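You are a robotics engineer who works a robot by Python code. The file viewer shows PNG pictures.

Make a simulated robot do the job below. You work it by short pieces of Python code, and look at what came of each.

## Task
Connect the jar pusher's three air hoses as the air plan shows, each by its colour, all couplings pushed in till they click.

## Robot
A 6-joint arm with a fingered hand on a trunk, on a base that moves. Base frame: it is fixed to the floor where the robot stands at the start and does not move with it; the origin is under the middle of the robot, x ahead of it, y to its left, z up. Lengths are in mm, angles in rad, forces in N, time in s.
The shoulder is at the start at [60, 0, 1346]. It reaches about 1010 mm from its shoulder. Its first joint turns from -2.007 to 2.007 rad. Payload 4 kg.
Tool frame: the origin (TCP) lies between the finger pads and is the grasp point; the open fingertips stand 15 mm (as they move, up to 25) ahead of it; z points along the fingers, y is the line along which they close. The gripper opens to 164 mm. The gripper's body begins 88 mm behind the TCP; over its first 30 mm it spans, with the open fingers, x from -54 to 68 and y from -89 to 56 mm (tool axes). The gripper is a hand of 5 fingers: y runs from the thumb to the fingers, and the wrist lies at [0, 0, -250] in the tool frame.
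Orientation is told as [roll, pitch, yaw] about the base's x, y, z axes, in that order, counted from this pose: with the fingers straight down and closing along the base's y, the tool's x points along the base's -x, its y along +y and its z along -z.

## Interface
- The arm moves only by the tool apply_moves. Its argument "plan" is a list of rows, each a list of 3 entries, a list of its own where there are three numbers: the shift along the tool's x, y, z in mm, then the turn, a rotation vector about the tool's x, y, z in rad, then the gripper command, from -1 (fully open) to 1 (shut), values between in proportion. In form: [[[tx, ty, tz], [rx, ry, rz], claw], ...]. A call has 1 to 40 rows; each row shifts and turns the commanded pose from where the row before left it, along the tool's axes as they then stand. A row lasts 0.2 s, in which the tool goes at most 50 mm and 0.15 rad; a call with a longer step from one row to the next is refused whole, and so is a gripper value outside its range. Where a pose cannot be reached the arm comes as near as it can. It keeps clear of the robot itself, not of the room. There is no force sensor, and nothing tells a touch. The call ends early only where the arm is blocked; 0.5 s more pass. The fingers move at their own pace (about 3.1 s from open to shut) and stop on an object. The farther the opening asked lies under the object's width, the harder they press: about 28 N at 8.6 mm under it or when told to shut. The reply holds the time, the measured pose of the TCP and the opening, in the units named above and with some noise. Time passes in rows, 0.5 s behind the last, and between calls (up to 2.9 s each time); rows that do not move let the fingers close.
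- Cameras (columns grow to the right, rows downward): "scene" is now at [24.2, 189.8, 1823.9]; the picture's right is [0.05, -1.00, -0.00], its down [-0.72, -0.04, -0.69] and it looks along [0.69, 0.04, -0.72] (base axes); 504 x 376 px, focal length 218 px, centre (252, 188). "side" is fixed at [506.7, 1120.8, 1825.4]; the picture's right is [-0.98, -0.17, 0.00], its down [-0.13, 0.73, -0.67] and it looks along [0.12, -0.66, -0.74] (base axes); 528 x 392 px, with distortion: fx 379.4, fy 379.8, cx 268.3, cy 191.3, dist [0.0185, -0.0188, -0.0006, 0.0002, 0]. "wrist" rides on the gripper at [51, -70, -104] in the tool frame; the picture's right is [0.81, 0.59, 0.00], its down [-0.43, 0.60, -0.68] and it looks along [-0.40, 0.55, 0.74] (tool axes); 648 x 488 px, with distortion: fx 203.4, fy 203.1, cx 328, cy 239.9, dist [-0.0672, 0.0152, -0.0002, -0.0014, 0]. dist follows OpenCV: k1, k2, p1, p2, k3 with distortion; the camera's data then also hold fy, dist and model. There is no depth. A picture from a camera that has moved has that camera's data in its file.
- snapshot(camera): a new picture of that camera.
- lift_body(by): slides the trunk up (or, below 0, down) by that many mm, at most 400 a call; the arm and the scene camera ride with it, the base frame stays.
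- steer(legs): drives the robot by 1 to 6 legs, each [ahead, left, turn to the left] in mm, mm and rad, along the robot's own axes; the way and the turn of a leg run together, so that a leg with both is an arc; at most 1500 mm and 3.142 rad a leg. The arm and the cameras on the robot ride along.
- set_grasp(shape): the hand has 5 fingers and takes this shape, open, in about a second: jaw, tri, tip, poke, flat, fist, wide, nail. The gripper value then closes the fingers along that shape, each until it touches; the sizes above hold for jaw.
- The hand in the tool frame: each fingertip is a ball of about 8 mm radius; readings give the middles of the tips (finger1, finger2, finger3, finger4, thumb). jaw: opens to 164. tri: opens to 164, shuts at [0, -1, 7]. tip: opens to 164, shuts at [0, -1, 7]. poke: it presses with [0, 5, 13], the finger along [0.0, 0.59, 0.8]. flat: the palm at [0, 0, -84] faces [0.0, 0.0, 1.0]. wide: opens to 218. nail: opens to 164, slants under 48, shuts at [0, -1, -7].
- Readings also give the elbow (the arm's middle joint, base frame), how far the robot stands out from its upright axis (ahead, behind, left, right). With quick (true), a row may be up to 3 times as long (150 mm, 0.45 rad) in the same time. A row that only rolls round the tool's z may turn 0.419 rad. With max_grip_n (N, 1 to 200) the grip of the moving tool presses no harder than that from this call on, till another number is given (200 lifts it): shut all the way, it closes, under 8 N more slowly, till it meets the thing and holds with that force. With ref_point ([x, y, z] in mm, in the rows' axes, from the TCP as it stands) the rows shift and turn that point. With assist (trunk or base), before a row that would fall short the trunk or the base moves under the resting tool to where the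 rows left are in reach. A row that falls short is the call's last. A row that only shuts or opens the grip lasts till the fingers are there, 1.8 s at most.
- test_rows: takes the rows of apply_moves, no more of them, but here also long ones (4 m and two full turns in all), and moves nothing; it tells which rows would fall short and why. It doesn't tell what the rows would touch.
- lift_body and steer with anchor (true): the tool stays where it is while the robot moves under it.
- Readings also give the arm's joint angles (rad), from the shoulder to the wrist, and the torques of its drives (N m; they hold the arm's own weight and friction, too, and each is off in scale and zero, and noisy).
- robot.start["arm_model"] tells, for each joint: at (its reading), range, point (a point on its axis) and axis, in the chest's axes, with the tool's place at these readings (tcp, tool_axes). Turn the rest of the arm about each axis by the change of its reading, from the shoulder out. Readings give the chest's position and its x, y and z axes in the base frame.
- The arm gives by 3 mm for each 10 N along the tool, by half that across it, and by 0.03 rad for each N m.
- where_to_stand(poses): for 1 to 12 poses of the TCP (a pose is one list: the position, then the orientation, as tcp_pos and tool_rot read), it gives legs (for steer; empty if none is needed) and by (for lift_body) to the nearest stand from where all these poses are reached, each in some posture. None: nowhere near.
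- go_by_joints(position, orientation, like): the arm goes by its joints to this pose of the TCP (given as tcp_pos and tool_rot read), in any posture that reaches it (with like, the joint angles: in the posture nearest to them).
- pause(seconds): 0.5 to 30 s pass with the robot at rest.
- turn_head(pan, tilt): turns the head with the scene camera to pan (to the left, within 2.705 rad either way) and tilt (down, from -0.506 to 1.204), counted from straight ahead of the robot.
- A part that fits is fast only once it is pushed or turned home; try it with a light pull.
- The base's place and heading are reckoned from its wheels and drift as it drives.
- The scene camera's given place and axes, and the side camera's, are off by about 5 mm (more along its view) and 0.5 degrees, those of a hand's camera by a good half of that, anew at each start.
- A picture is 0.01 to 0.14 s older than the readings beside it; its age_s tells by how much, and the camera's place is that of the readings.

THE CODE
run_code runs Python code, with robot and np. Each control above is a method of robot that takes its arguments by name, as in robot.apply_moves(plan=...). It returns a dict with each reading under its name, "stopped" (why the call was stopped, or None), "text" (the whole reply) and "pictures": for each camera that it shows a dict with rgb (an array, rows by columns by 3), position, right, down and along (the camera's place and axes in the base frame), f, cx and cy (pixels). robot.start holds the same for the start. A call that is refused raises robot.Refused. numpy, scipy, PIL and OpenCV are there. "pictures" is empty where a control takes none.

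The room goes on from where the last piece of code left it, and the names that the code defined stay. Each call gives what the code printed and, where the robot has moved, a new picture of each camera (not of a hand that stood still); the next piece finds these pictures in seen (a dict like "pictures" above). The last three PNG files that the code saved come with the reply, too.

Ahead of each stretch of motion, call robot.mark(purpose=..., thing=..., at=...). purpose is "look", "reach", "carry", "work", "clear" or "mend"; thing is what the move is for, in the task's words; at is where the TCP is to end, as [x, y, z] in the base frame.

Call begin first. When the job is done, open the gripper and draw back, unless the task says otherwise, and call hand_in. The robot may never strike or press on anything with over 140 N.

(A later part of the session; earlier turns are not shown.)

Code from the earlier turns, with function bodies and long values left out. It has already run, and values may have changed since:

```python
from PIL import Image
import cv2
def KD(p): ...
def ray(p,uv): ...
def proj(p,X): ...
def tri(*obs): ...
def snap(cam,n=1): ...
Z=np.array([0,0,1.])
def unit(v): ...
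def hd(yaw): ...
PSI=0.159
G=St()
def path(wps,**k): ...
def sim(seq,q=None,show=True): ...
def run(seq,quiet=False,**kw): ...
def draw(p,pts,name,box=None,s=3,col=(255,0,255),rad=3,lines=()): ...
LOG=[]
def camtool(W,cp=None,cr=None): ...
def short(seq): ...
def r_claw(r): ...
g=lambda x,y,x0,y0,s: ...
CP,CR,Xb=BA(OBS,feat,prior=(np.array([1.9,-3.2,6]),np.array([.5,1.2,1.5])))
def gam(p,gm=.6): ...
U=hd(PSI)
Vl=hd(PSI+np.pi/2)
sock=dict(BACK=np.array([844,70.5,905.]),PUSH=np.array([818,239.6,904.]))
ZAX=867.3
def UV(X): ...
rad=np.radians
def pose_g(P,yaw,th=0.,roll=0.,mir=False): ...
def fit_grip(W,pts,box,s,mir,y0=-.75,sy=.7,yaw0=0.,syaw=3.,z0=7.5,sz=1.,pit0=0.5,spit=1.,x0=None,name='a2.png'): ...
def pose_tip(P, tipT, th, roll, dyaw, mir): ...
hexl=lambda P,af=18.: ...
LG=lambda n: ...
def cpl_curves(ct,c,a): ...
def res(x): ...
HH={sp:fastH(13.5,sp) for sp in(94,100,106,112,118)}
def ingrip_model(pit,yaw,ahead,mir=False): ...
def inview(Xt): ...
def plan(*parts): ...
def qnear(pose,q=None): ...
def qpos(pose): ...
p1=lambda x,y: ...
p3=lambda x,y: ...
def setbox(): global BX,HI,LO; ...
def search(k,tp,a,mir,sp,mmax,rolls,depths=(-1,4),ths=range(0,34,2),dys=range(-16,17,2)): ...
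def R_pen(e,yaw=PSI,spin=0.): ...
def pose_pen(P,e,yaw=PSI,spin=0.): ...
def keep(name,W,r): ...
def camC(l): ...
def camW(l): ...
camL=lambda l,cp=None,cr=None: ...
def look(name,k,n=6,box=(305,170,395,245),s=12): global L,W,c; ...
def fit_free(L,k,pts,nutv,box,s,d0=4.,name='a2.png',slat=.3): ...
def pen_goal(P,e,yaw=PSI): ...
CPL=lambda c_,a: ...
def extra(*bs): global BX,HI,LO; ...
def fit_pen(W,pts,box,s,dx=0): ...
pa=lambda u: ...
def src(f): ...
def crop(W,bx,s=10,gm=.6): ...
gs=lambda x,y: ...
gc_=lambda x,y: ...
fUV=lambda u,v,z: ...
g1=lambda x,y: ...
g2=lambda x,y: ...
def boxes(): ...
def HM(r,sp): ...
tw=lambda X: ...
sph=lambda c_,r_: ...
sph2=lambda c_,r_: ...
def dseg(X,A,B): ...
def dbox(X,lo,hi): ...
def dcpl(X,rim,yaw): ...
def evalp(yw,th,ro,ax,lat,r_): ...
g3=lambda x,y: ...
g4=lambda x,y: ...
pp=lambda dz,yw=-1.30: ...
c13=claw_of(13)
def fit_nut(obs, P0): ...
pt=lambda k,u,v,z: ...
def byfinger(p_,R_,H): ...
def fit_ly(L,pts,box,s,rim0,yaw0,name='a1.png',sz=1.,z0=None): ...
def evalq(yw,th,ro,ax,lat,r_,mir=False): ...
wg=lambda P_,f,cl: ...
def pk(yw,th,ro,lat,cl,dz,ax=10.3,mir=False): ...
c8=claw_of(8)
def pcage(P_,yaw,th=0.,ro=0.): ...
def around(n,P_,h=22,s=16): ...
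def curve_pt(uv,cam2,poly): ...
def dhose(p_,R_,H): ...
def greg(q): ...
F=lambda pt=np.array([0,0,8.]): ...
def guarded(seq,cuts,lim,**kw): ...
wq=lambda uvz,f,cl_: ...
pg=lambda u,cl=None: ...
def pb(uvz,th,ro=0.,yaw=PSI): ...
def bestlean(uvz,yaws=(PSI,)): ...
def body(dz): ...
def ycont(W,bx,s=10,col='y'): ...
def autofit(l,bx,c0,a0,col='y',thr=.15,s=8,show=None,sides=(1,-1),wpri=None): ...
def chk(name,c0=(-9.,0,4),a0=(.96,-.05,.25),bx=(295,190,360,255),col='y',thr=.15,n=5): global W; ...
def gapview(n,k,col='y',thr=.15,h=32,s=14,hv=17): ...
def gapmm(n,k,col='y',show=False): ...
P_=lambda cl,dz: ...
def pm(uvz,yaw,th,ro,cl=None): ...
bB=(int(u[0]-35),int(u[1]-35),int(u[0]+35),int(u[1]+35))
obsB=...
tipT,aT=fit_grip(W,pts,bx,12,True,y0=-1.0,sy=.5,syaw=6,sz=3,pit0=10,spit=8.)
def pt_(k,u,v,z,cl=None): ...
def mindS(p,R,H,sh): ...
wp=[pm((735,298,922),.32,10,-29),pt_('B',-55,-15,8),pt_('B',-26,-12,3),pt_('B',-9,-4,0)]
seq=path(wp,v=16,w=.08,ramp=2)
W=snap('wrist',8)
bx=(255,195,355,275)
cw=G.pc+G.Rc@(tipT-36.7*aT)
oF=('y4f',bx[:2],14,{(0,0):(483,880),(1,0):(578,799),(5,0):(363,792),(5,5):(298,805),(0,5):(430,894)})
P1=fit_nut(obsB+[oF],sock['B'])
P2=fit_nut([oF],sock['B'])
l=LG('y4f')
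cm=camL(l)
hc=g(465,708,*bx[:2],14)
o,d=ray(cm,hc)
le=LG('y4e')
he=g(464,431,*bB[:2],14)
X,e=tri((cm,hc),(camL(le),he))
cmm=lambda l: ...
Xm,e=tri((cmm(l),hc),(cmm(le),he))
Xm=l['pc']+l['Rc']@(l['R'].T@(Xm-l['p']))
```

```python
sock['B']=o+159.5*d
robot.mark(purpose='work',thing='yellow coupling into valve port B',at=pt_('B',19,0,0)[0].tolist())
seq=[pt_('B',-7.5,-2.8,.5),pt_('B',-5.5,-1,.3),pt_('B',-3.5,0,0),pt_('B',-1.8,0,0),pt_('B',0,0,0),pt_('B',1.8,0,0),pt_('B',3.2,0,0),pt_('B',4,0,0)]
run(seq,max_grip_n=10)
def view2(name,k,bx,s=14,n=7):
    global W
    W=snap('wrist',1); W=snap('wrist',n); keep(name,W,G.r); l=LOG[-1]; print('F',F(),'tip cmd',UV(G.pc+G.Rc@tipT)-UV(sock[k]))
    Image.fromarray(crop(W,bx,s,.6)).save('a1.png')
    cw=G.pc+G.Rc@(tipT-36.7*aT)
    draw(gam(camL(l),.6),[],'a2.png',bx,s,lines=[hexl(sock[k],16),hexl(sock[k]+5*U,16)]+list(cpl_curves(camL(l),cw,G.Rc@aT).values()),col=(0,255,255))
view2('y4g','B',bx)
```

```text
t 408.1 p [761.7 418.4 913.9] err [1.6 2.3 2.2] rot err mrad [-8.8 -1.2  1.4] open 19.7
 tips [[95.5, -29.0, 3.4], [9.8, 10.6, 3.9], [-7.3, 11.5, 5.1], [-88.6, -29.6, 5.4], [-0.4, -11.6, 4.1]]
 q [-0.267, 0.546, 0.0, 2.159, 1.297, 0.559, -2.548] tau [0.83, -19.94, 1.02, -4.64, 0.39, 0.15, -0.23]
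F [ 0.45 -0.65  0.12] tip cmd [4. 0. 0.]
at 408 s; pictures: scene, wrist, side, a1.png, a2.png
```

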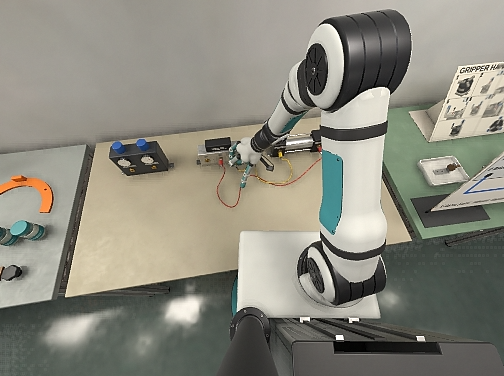

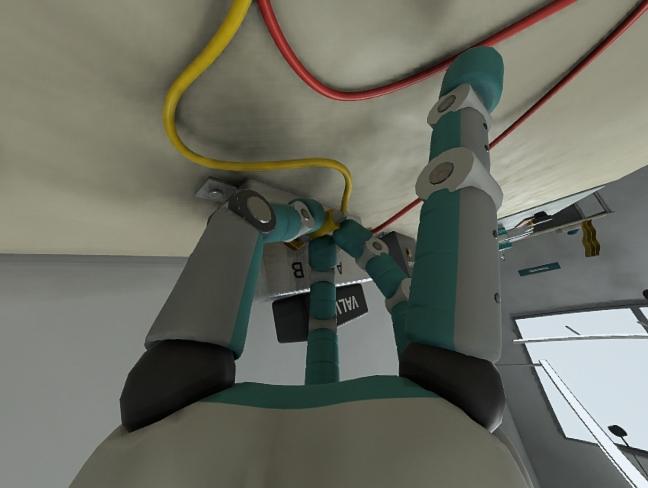

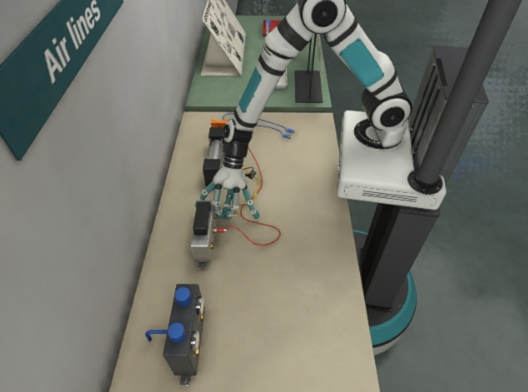

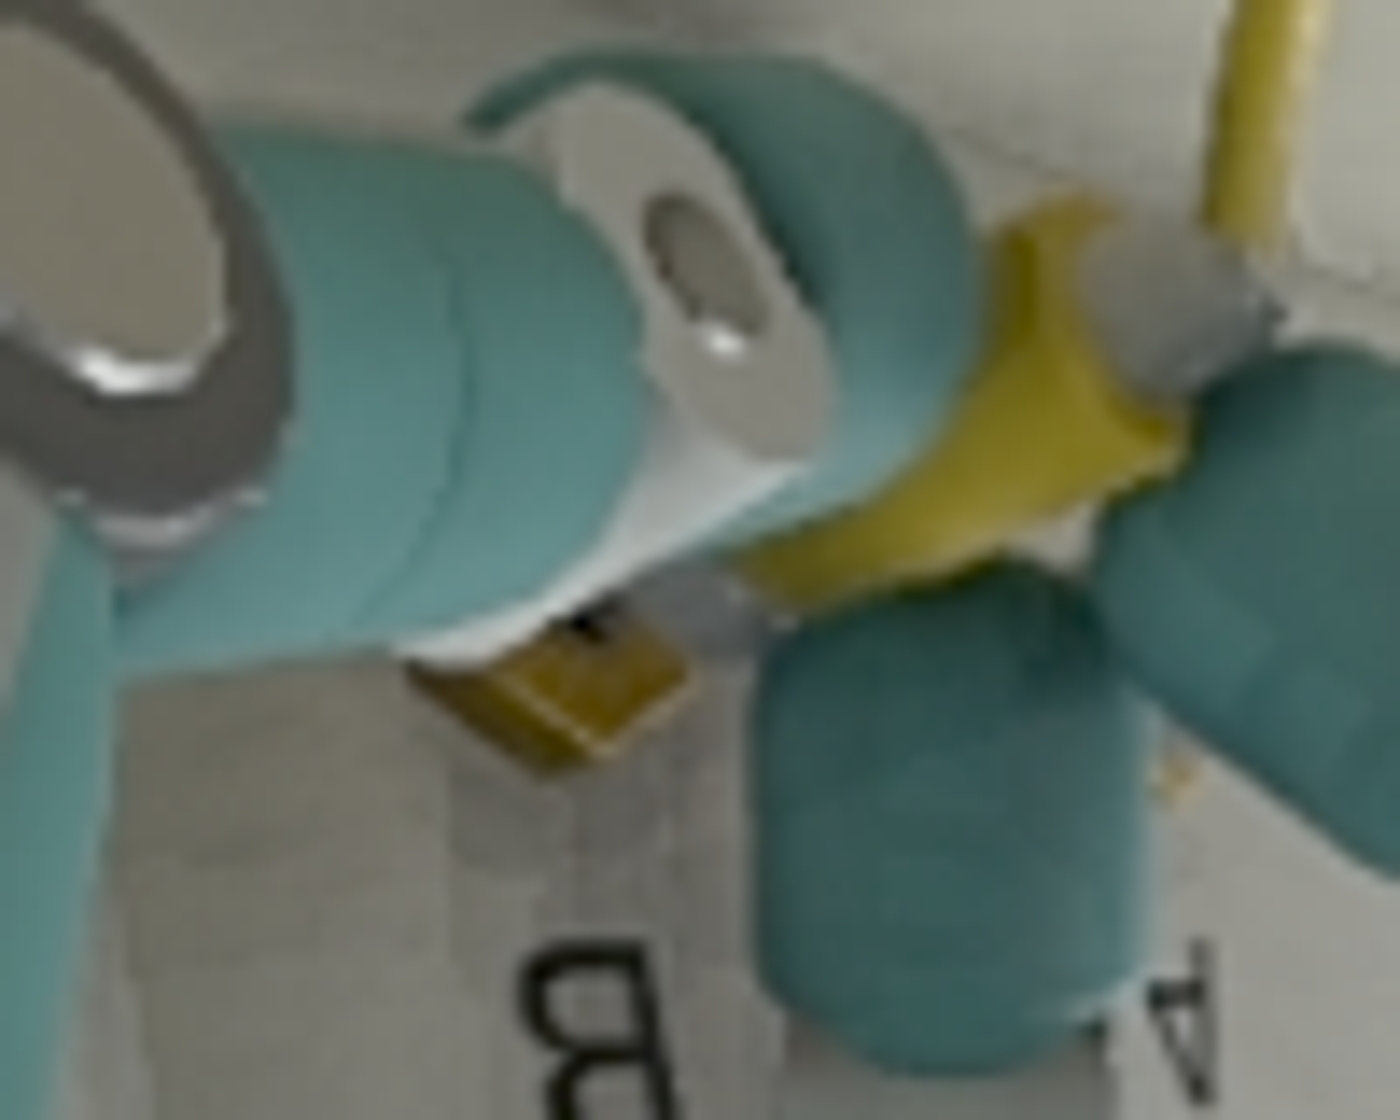

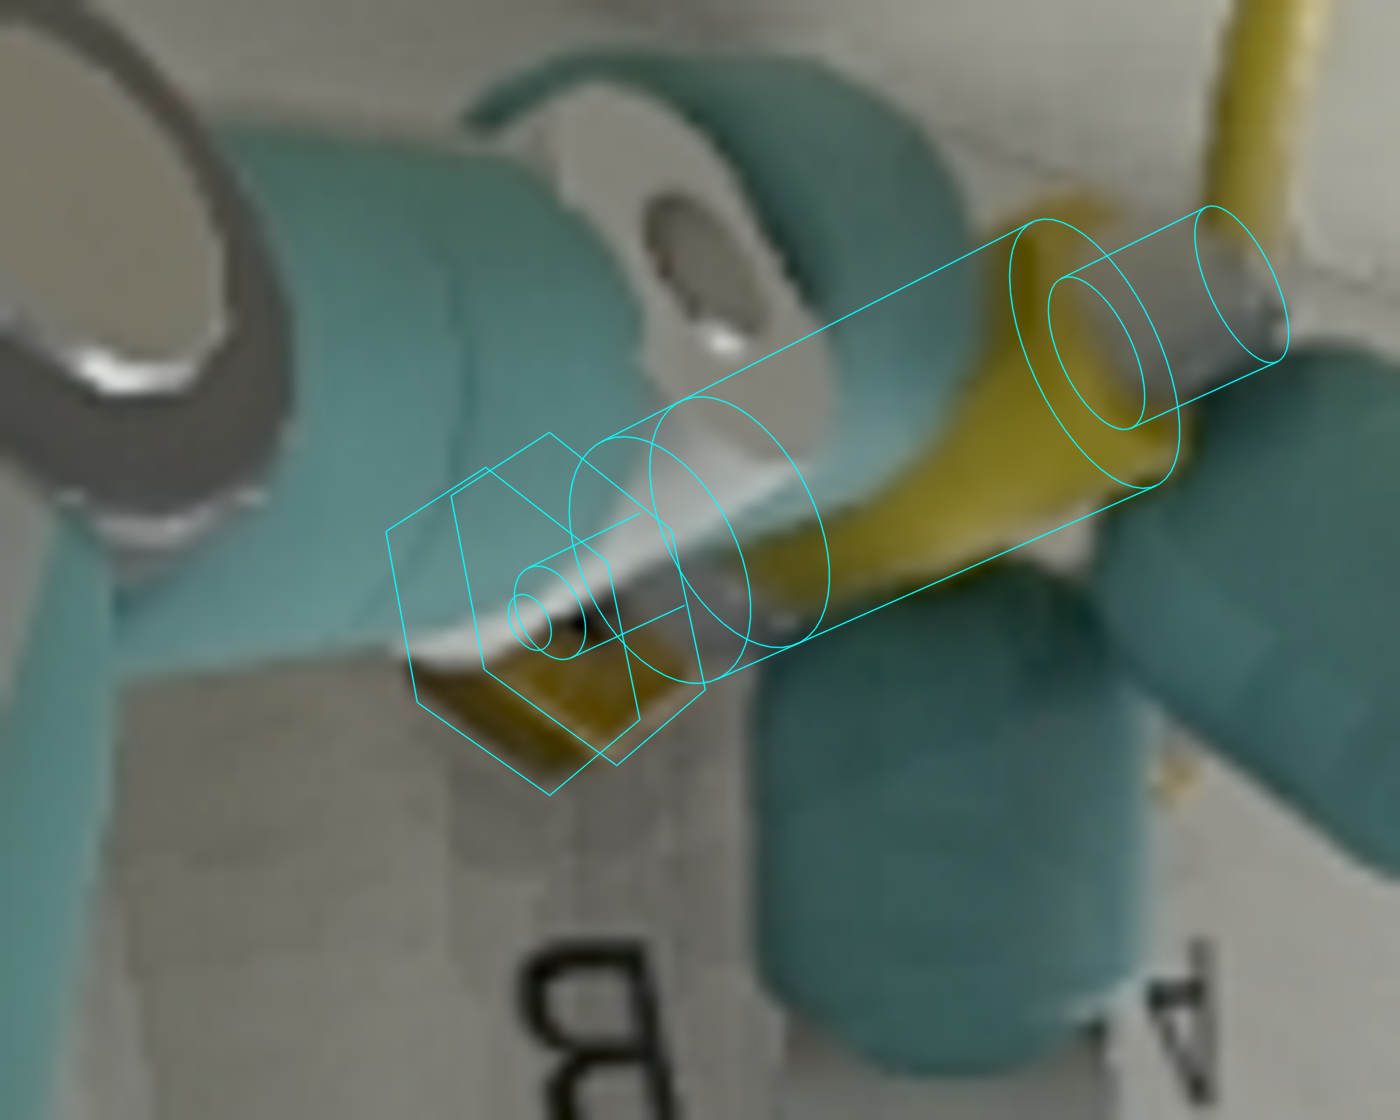

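```python
pts={'s':[(830,600),(940,560),(1050,515),(1150,476),(1015,222)],'front':[(742,572),(790,612)],'rim':[(1030,265),(1050,360),(1105,435),(1080,195),(1186,440)],'collar':[(688,650),(730,662)],'bbase':[(1085,270),(1112,350),(1165,405)]}
t2,a2=fit_grip(W,pts,bx,14,True,y0=-.6,sy=.6,syaw=6,z0=11,sz=3,pit0=12,spit=8.)
oG=('y4g',bx[:2],14,{(0,0):(600,754),(1,0):(694,676),(5,5):(406,672),(0,5):(545,780)})
P3=fit_nut([oF,oG],sock['B']); P4=fit_nut([oG],sock['B'])
l=LG('y4g'); cm=camL(l)
# nut on this picture's line of sight at the known range
d4=unit(P4-cm['position']); Pn=cm['position']+d4*np.linalg.norm(sock['B']-cm['position']); print(UV(Pn)-UV(sock['B']))
print('tip rel nut',UV(G.pc+G.Rc@t2)-UV(Pn),'dir',np.degrees(UV(G.Rc@a2)[1:]))
Image.fromarray(crop(W,(280,222,320,256),36,.45)).save('a1.png')
```

```text
rim [10.08 -0.68  9.88] pitch 9.8 yaw 0.5 tip [-26.09  -0.35  16.12] rms px 0.59
shift [-1.64 -2.19  0.29] rms 0.65 sd [1.05 1.04 0.39]
shift [-0.12 -0.65 -0.87] rms 0.42 sd [1.81 1.91 0.73]
[ 0.05 -0.46 -0.96]
tip rel nut [ 3.12  2.37 -0.82] dir [-1.73 -0.89]
at 408 s; pictures: a2.png, a1.png
```

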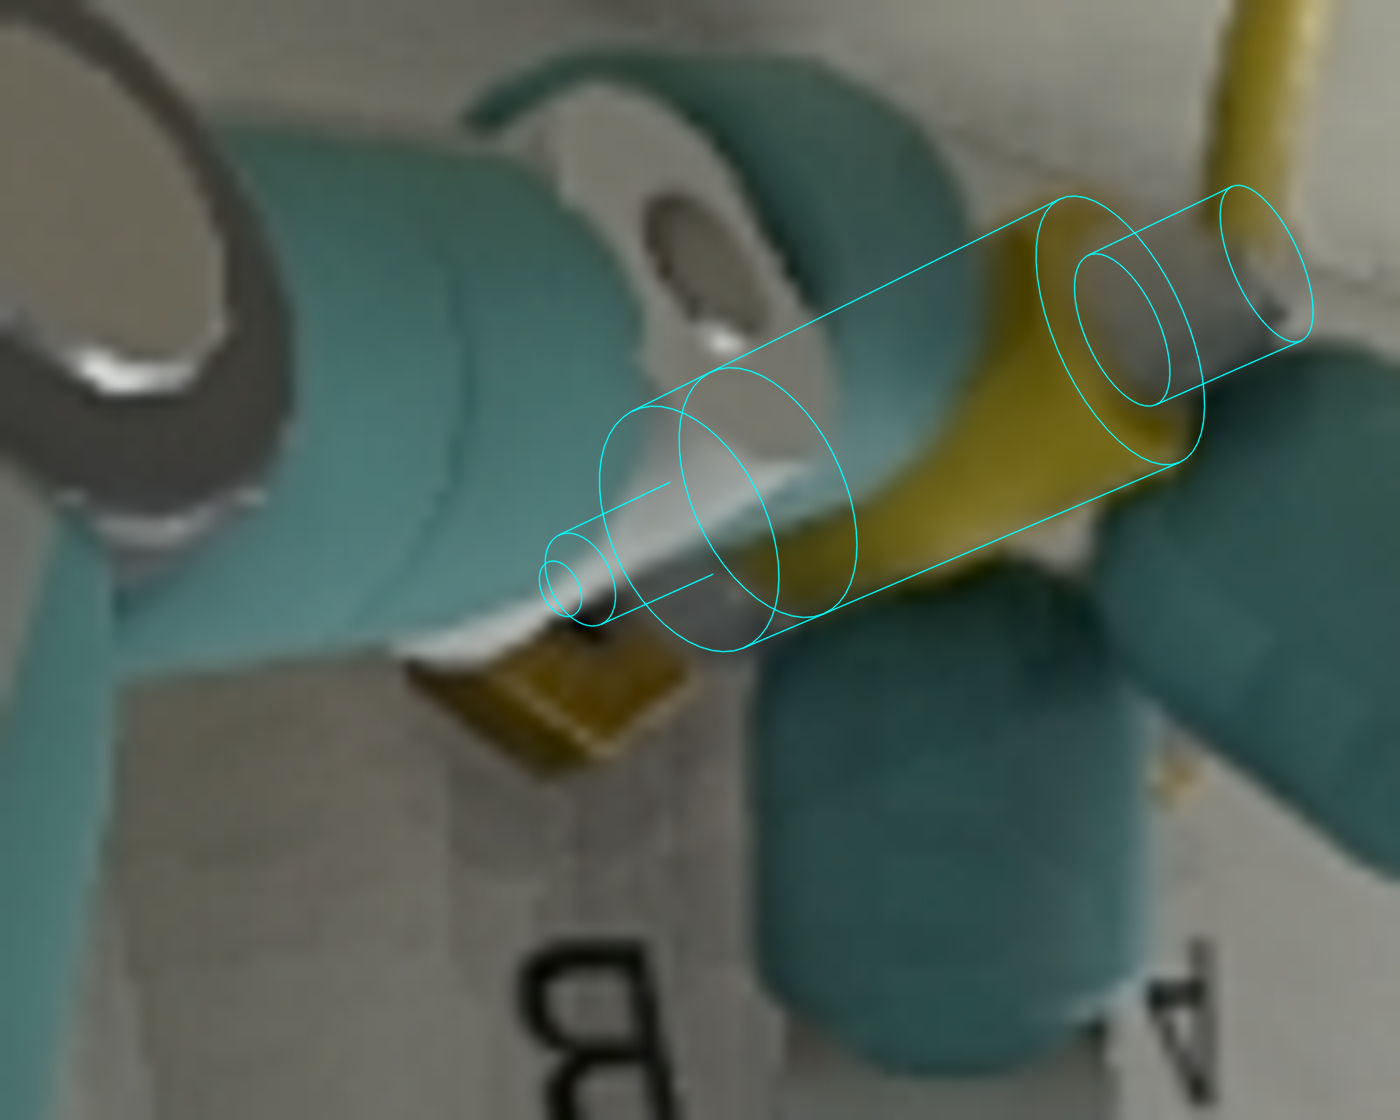

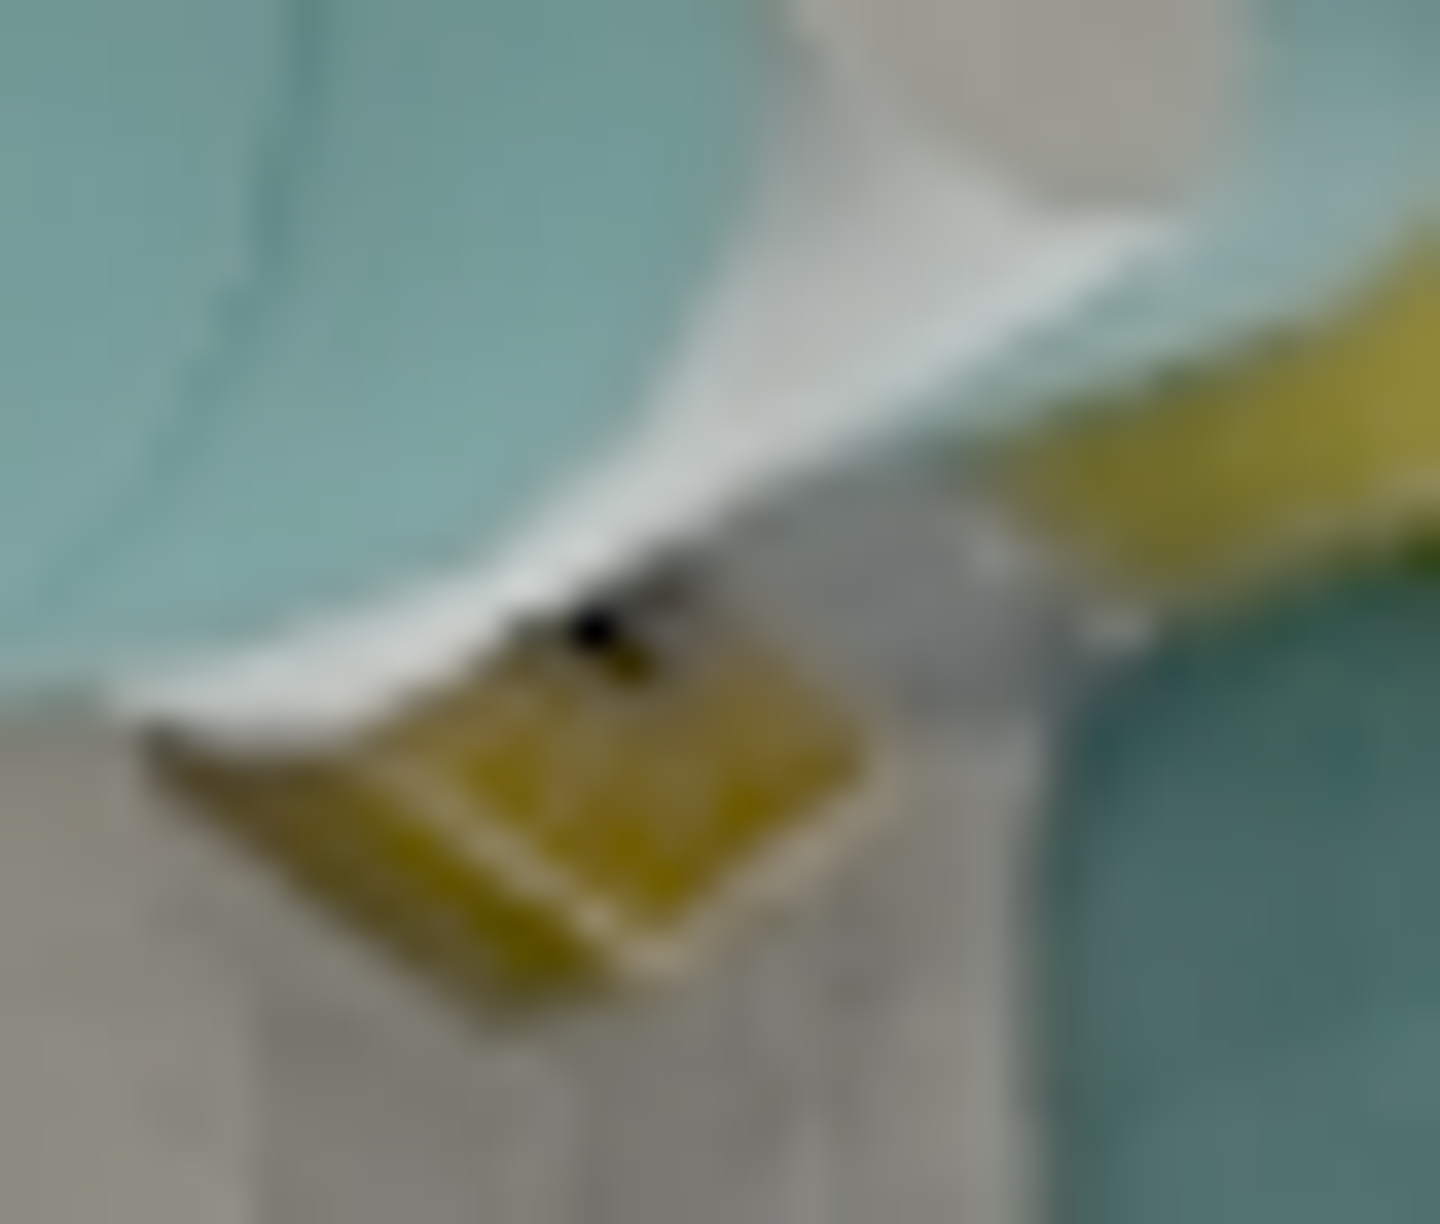

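```python
def topview(cam,ur=(560,900),vr=(60,480),z=862.5,res=2.):
    us=np.arange(ur[1],ur[0],-1/res); vs=np.arange(vr[1],vr[0],-1/res); Ug,Vg=np.meshgrid(us,vs,indexing='ij')
    X=Ug[...,None]*U+Vg[...,None]*Vl+z*Z; K,D=KD(cam); c=(X.reshape(-1,3)-cam['position'])@np.c_[cam['right'],cam['down'],cam['along']]
    ok=(c[:,2]>1)&(np.hypot(c[:,0],c[:,1])<2.3*c[:,2]); c[~ok]=[0,0,1]
    p=cv2.projectPoints(c,np.zeros(3),np.zeros(3),K,D)[0][:,0,:].astype(np.float32); p[~ok]=-10
    im=cv2.remap(gam(cam,.7)['rgb'],p[:,0].reshape(Ug.shape),p[:,1].reshape(Ug.shape),cv2.INTER_CUBIC).copy()
    for u in range(int(np.ceil(ur[0]/50)*50),ur[1],50):
        y=int((ur[1]-u)*res); cv2.line(im,(0,y),(im.shape[1],y),(0,200,200),1); cv2.putText(im,str(u),(2,y-2),0,.5,(255,255,255),1)
    for v in range(int(np.ceil(vr[0]/50)*50),vr[1],50):
        x=int((vr[1]-v)*res); cv2.line(im,(x,0),(x,im.shape[0]),(0,200,200),1); cv2.putText(im,str(v),(x+2,14),0,.5,(255,255,255),1)
    return im
S=snap('scene',4); D_=snap('side',4)
Image.fromarray(np.hstack([topview(camL(LG('y4g')),res=1.8),topview(S,res=1.8)])).save('a1.png')
Image.fromarray(topview(D_,res=1.8)).save('a2.png')
```

```text
at 408 s; pictures: a1.png, a2.png
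```

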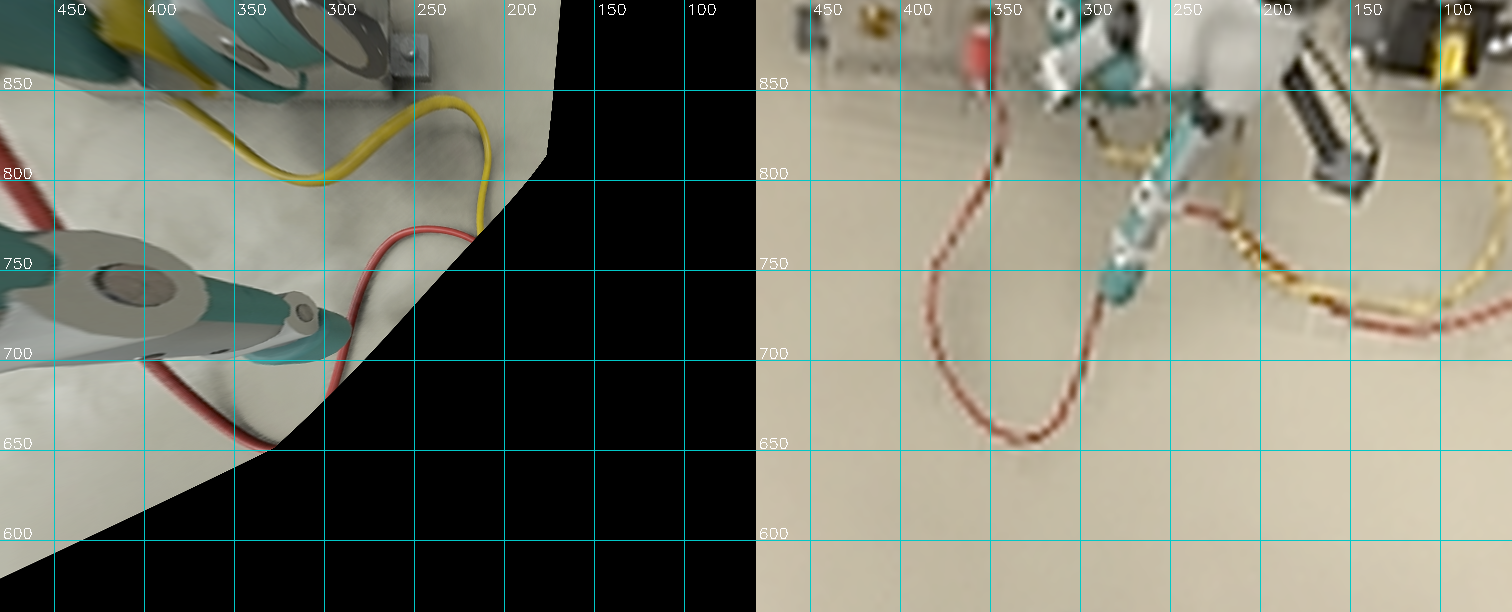

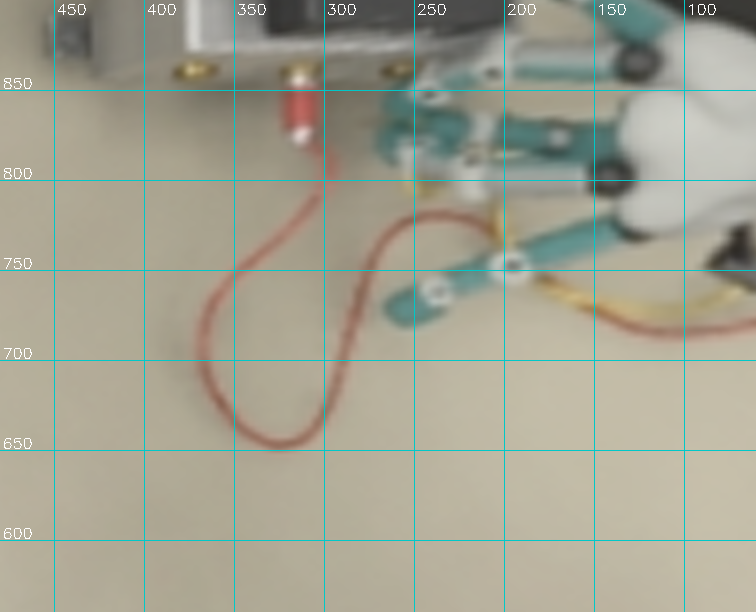

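```python
for axr in (7.,8.5,10.):
    for pit in (5,9,14):
        a=np.array([-np.cos(rad(pit)),0,np.sin(rad(pit))]); t=np.array([0,-.8,6.3])+(36.7-axr)*a; row=[]
        for th in (pit,pit+3):
            row.append([ '%.1f %s'%mindS(*pose_tip(sock['B']+d*U,t,rad(th),rad(-33),rad(1.5),True),HH[94],-2.4*Vl) for d in (3,9.5,11.5)])
        print(axr,pit,row)
Gs=fUV(738,312,ZAX); ys=PSI
def ps(dz,cl,du=0.,th=5.): return (*pose_g(Gs+dz*Z+du*hd(ys),ys,rad(th),0,True),cl)
wp=[pt_('B',-4,-1,0),pt_('B',-22,-6,0),pm((765,289,895),PSI,8,-18),pm((742,302,884),PSI,6,-4),ps(9,c8),ps(2,c8)]
seq=path(wp,v=15,w=.08,ramp=2); sim(seq); print([(int(m[0]),m[1]) for m in [mindS(p,R,HH[94],-2.4*Vl) for p,R,c in seq]])
```

```text
7.0 5 [['-2.2 f4/valve', '-1.3 f3/sol', '-3.2 f3/sol'], ['-1.6 f4/valve', '0.9 f3/valve', '-1.0 f3/valve']]
7.0 9 [['-0.6 f4/valve', '1.9 f3/valve', '0.0 f3/valve'], ['0.3 f4/valve', '3.3 f3/valve', '1.4 f3/valve']]
7.0 14 [['2.2 f4/valve', '3.1 f1/table', '2.7 f3/valve'], ['-2.0 f1/table', '-2.0 f1/table', '-2.0 f1/table']]
8.5 5 [['-1.0 f4/valve', '-2.8 f3/sol', '-4.7 f3/sol'], ['-0.4 f4/valve', '-0.5 f3/valve', '-2.4 f3/valve']]
8.5 9 [['0.5 f4/valve', '0.5 f3/valve', '-1.5 f3/valve'], ['1.1 f4/valve', '1.9 f3/valve', '0.0 f3/valve']]
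8.5 14 [['2.8 f4/valve', '3.1 f1/table', '1.2 f3/valve'], ['-1.9 f1/table', '-1.9 f1/table', '-1.9 f1/table']]
10.0 5 [['0.2 f4/valve', '-4.2 f3/sol', '-6.0 f3/sol'], ['0.7 f4/valve', '-1.9 f3/valve', '-3.8 f3/valve']]
10.0 9 [['1.6 f4/valve', '-1.0 f3/valve', '-3.0 f3/valve'], ['2.1 f4/valve', '0.5 f3/valve', '-1.5 f3/valve']]
10.0 14 [['3.1 f1/table', '1.7 f3/valve', '-0.3 f3/valve'], ['-1.9 f1/table', '-1.9 f1/table', '-1.9 f1/table']]
rows 12 end q [-0.66  0.52  2.19 -0.12  0.36 -0.96] min margins [1.29 0.76 0.29 1.5  0.85 0.36] max step [0.06 0.03 0.04 0.3  0.07 0.34]
[(1, 'f4/valve'), (3, 'f4/valve'), (6, 'f4/valve'), (4, 'f4/valve'), (3, 'f4/valve'), (1, 'f4/valve'), (-1, 'f4/valve'), (0, 'f4/valve'), (6, 'f4/valve'), (5, 'f1/table'), (0, 'f1/table'), (-4, 'f1/table')]
at 408 s; pictures: none, as the robot has not moved
```

```python
wp=[pt_('B',-4,-1.5,0),pt_('B',-22,-9,0),pm((768,279,896),PSI,8.5,-21),pm((742,290,886),PSI,6.5,-7),ps(9,c8),ps(2.2,c8)]
seq=path(wp,v=13,w=.06,ramp=2); sim(seq); print([(int(m[0]),m[1]) for m in [mindS(p,R,HH[94],-2.4*Vl) for p,R,c in seq]]); print(short(seq))
robot.mark(purpose='mend',thing='yellow coupling, deeper grip',at=seq[-1][0].tolist())
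run(seq,max_grip_n=10)
W=snap('wrist',1); W=snap('wrist',6); keep('y4h',W,G.r); print(F())
bx=(280,190,360,270); Image.fromarray(crop(W,bx,12,.7)).save('a1.png')
```

```text
rows 15 end q [-0.66  0.52  2.19 -0.12  0.36 -0.96] min margins [1.29 0.75 0.27 1.5  0.85 0.36] max step [0.05 0.03 0.04 0.24 0.05 0.27]
[(1, 'f4/valve'), (3, 'f4/valve'), (8, 'f4/valve'), (10, 'f4/valve'), (10, 'f1/table'), (8, 'f1/table'), (7, 'f1/table'), (7, 'f1/table'), (7, 'f1/table'), (7, 'f1/table'), (6, 'f1/table'), (6, 'f1/table'), (4, 'f1/table'), (0, 'f1/table'), (-4, 'f1/table')]
every row is in reach
t 411.6 p [679.5 427.  878.7] err [1.1 1.2 1.2] rot err mrad [-4.5 -3.5 -2.4] open 15.7
 tips [[96.0, -31.7, 1.6], [7.9, 11.3, 4.9], [-7.2, 11.6, 5.3], [-91.8, -30.4, 4.2], [0.3, -12.5, 5.0]]
 q [-0.665, 0.515, 0.0, 2.19, -0.133, 0.361, -0.944] tau [0.62, -19.03, 1.0, -3.93, 0.06, -0.26, -0.25]
[-0.48  0.02  0.5 ]
at 412 s; pictures: scene, wrist, side, a1.png
```

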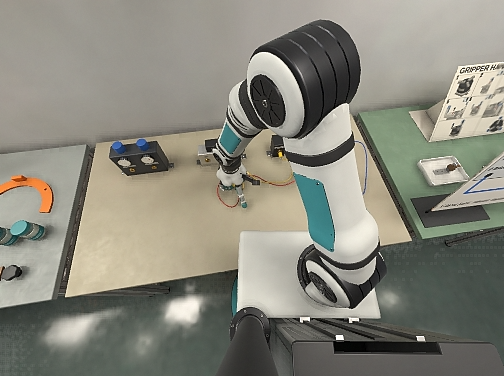

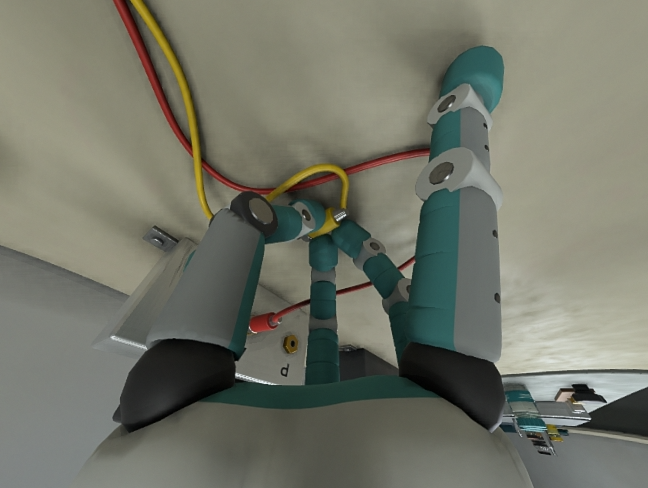

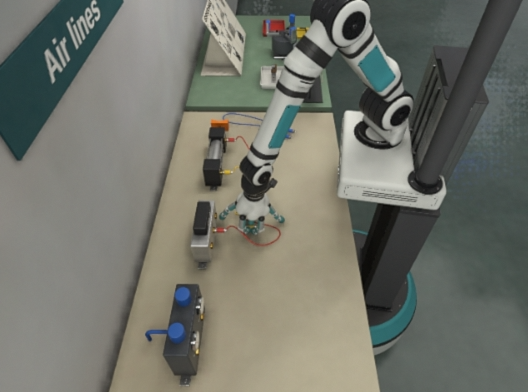

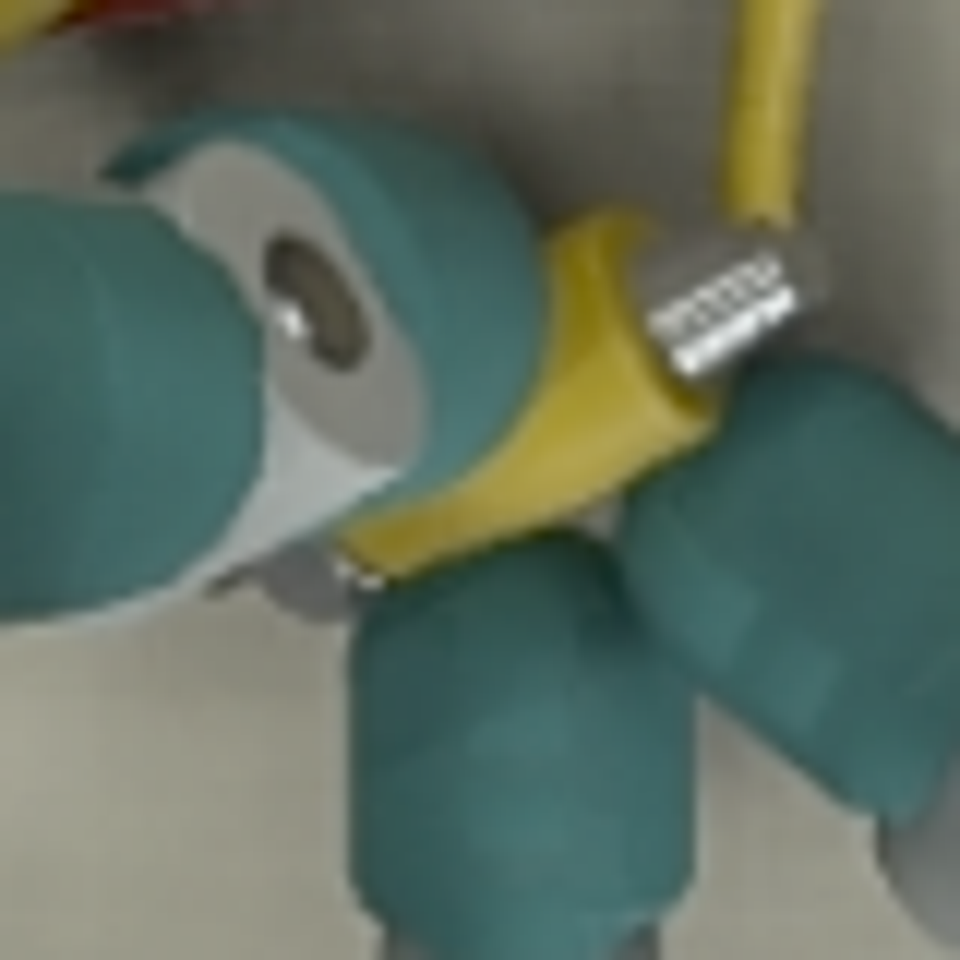

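```python
c18=r_claw(18)
run([ps(1.2,c8),ps(.5,c18),ps(-.5,c18,-.8),ps(-2.2,c18,-1.8),ps(-3.4,c18,-2.3)],max_grip_n=10)
W=snap('wrist',1); W=snap('wrist',6); keep('y4i',W,G.r); print(F())
Image.fromarray(crop(W,bx,12,.7)).save('a1.png')
```

```text
t 413.5 p [674.2 425.9 875.8] err [-2.   0.5  3.9] rot err mrad [-7.2  1.1 -0.6] open 19.8
 tips [[112.3, -36.8, -11.0], [8.7, 14.8, 5.6], [-10.5, 14.2, 6.7], [-108.1, -36.3, -6.9], [0.0, -17.4, 5.5]]
 q [-0.668, 0.522, 0.0, 2.197, -0.134, 0.351, -0.937] tau [2.61, -18.88, 0.81, -6.66, -0.62, -1.4, -0.14]
[ 7.41 -2.52 -3.4 ]
at 413 s; pictures: scene, wrist, side, a1.png
```

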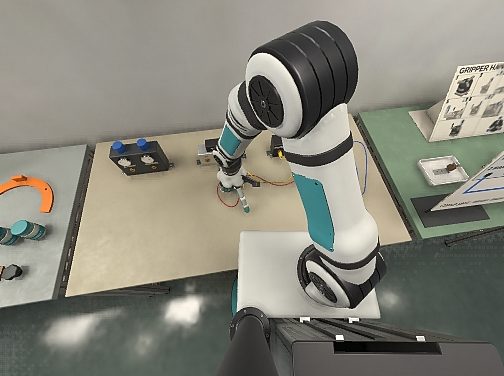

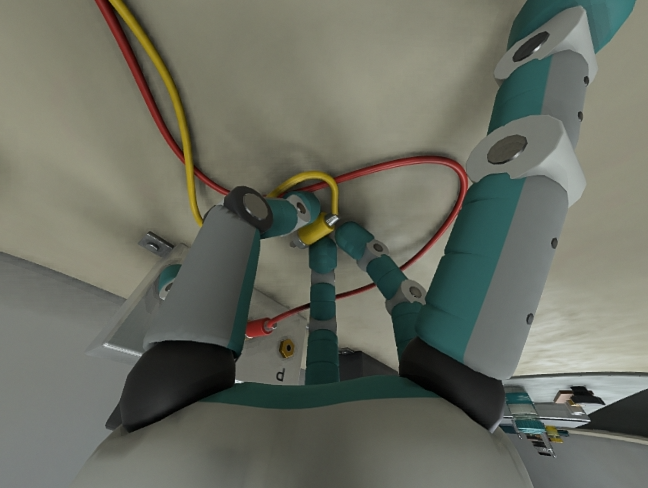

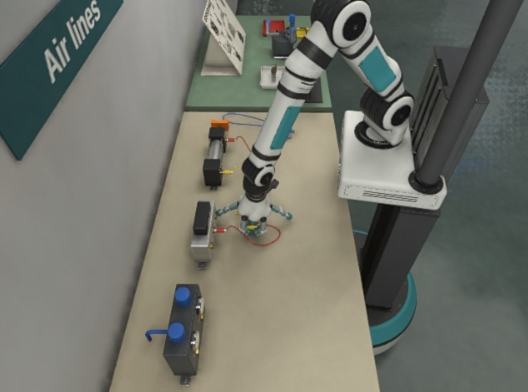

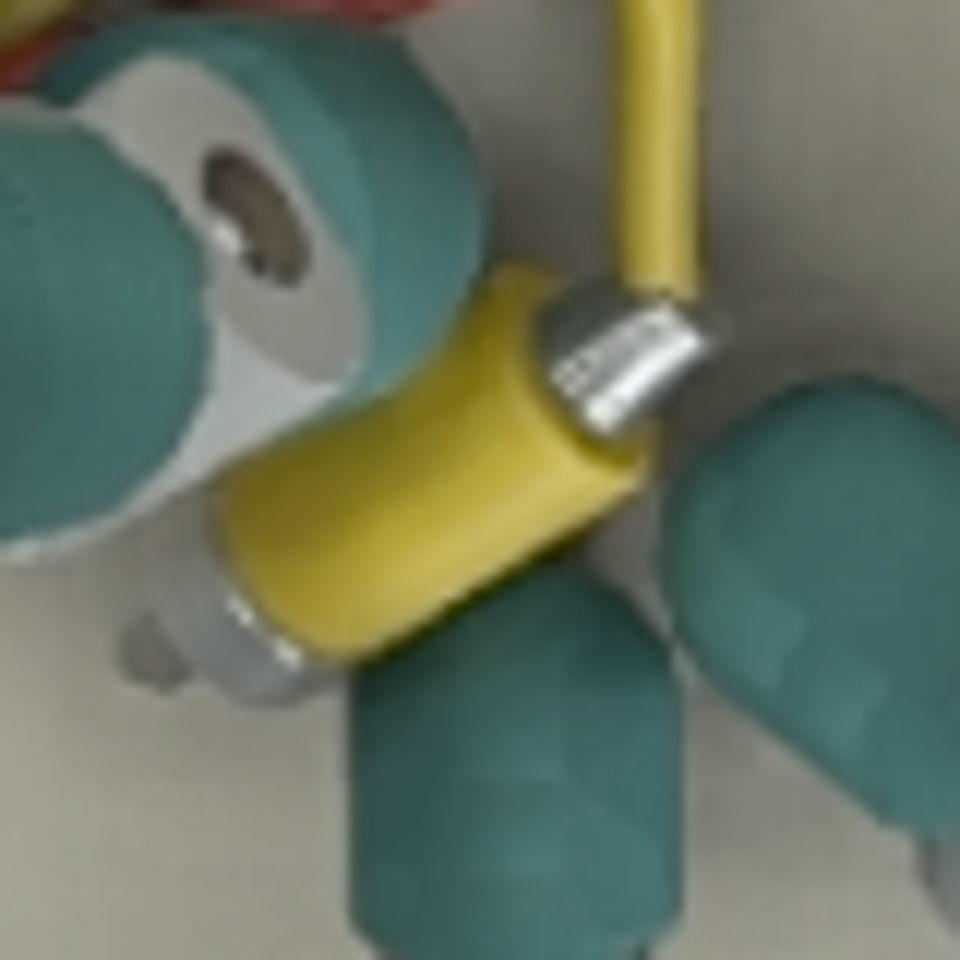

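```python
pts={'s':[(400,636),(500,572),(600,512),(492,278)],'front':[(218,500),(230,570),(275,630),(335,662)],'rim':[(500,330),(520,390),(560,450),(610,475),(525,263),(655,445)],'collar':[(150,580),(175,640),(230,695),(280,706)],'n':[(185,685)],'tip0':[(120,650),(150,690)],'bbase':[(535,330),(555,390),(605,435)]}
t_,a_=fit_grip(W,pts,bx,12,True,sy=6,syaw=15,z0=8,sz=1.5,pit0=5,spit=1.)
print(UV(G.p+G.R@np.array([-108.1,-36.3,-6.9])),UV(G.p)-UV(G.pc))
print([ (l['name'],l['tips'][3].tolist(),l['tips'][[1,2,4]].tolist()) for l in LOG[-8:]])
```

```text
rim [ 6.55 -3.35  6.98] pitch 4.7 yaw 6.4 tip [-29.81   0.72   9.94] rms px 0.28
[840.23 277.53 892.11] [-1.87  0.78  3.93]
[('y4b', [-113.1, -36.2, -11.6], [[13.1, 19.3, 7.2], [-13.5, 18.4, 5.4], [0.0, -23.3, 6.1]]), ('y4c', [-113.1, -36.2, -11.6], [[13.3, 18.1, 6.1], [-13.5, 18.4, 5.4], [0.0, -23.3, 6.1]]), ('y4d', [-90.1, -28.8, 5.1], [[8.3, 12.3, 3.9], [-7.6, 11.7, 3.1], [0.0, -12.6, 4.0]]), ('y4e', [-88.6, -29.6, 5.4], [[7.8, 10.9, 4.4], [-8.9, 10.8, 4.7], [0.0, -12.6, 4.0]]), ('y4f', [-88.6, -29.6, 5.4], [[9.1, 11.5, 3.7], [-7.3, 11.5, 5.1], [0.0, -12.6, 4.0]]), ('y4g', [-88.6, -29.6, 5.4], [[9.8, 10.6, 3.9], [-7.3, 11.5, 5.1], [-0.4, -11.6, 4.1]]), ('y4h', [-91.8, -30.4, 4.2], [[7.9, 11.3, 4.9], [-7.2, 11.6, 5.3], [0.3, -12.5, 5.0]]), ('y4i', [-108.1, -36.3, -6.9], [[8.7, 14.8, 5.6], [-10.5, 14.2, 6.7], [0.0, -17.4, 5.5]])]
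at 413 s; pictures: a2.png
```

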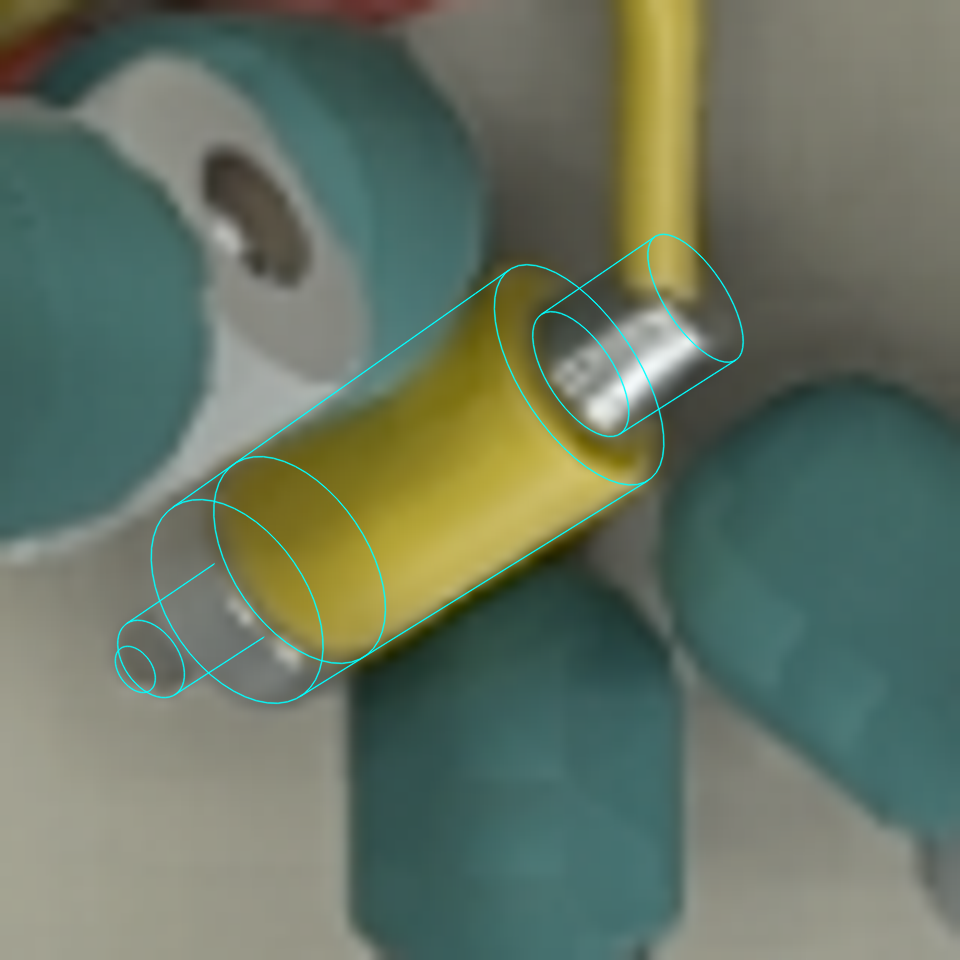

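```python
run([ps(-3.6,r_claw(16),-2.3),ps(-4.5,c13,-2.3),ps(-6,c13,-2.3),ps(-7,c13,-2.3),ps(-7.5,c8,-2.3),ps(-7.5,c8,-2.3)],max_grip_n=12)
W=snap('wrist',1); W=snap('wrist',6); keep('y4j',W,G.r); print(F())
Image.fromarray(crop(W,bx,12,.7)).save('a1.png')
```

```text
t 415.3 p [677.6 427.  873.6] err [1.4 1.6 5.8] rot err mrad [-5.3  1.4  1.6] open 17.7
 tips [[98.4, -32.3, 0.3], [7.2, 11.1, 3.6], [-8.1, 11.5, 4.9], [-93.5, -30.1, 3.3], [-0.1, -12.9, 4.5]]
 q [-0.667, 0.531, 0.0, 2.187, -0.127, 0.356, -0.946] tau [0.62, -14.43, 1.02, -3.36, -0.1, -0.61, -0.25]
[  2.35   0.21 -11.16]
at 415 s; pictures: scene, wrist, side, a1.png
```

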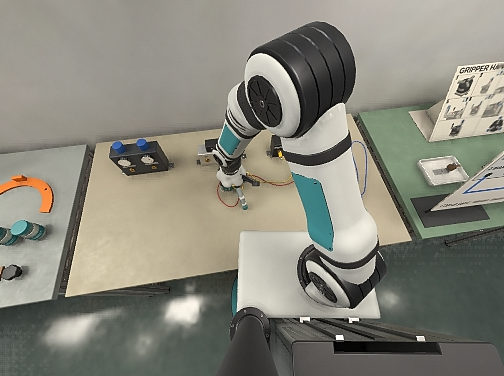

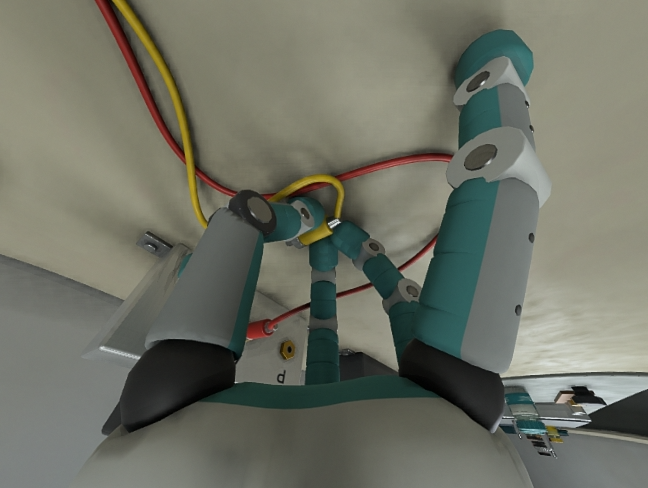

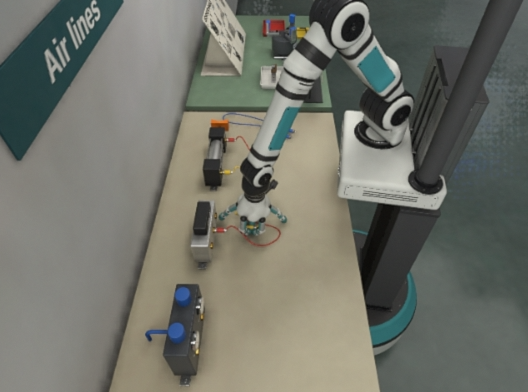

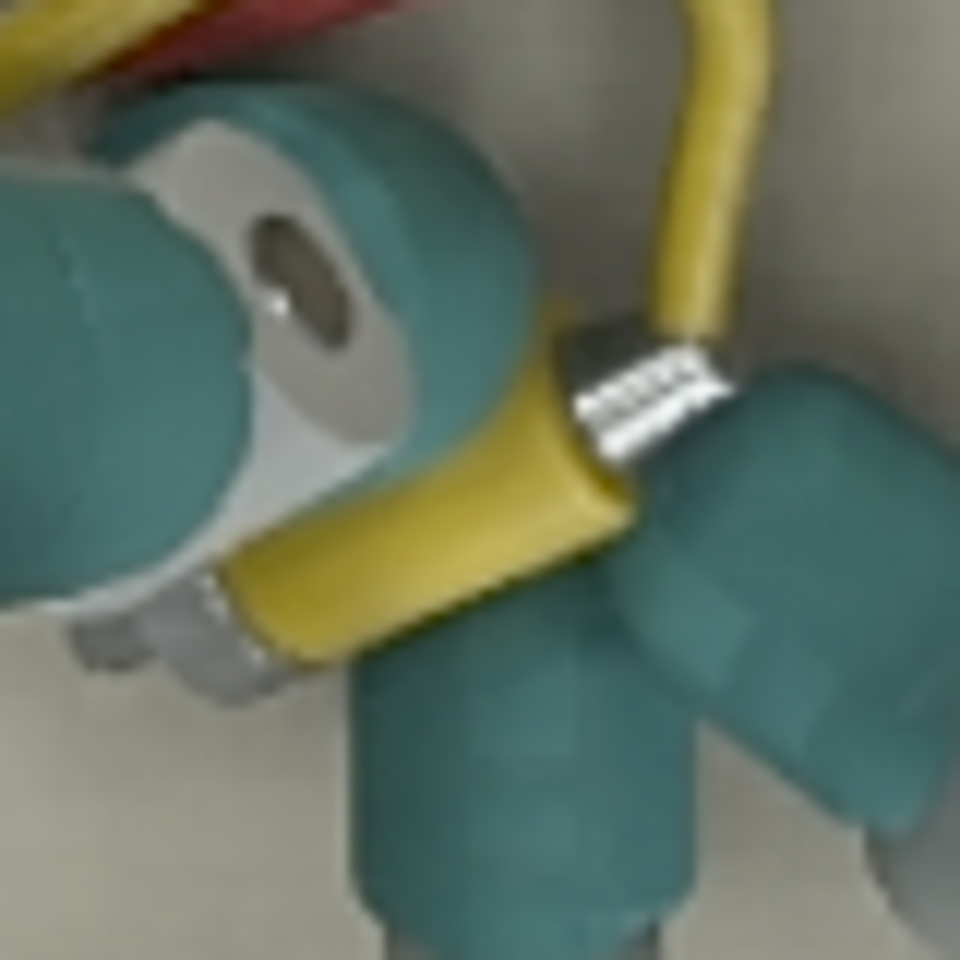

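```python
pts={'s':[(380,645),(480,597),(580,545),(615,528)],'front':[(218,570),(250,625),(305,665)],'rim':[(525,400),(548,470),(590,518),(565,297),(636,495)],'collar':[(140,630),(180,682),(235,706)],'n':[(130,670)],'tip0':[(68,630),(95,672)],'bbase':[(555,345),(572,410),(615,465)]}
t_,a_=fit_grip(W,pts,bx,12,True,y0=-.9,sy=.6,syaw=10,z0=6,sz=3,pit0=5,spit=1.5)
```

```text
rim [ 4.9  -0.82  7.63] pitch 4.3 yaw -2.0 tip [-31.67  -2.1   10.41] rms px 0.62
at 415 s; pictures: a2.png
```

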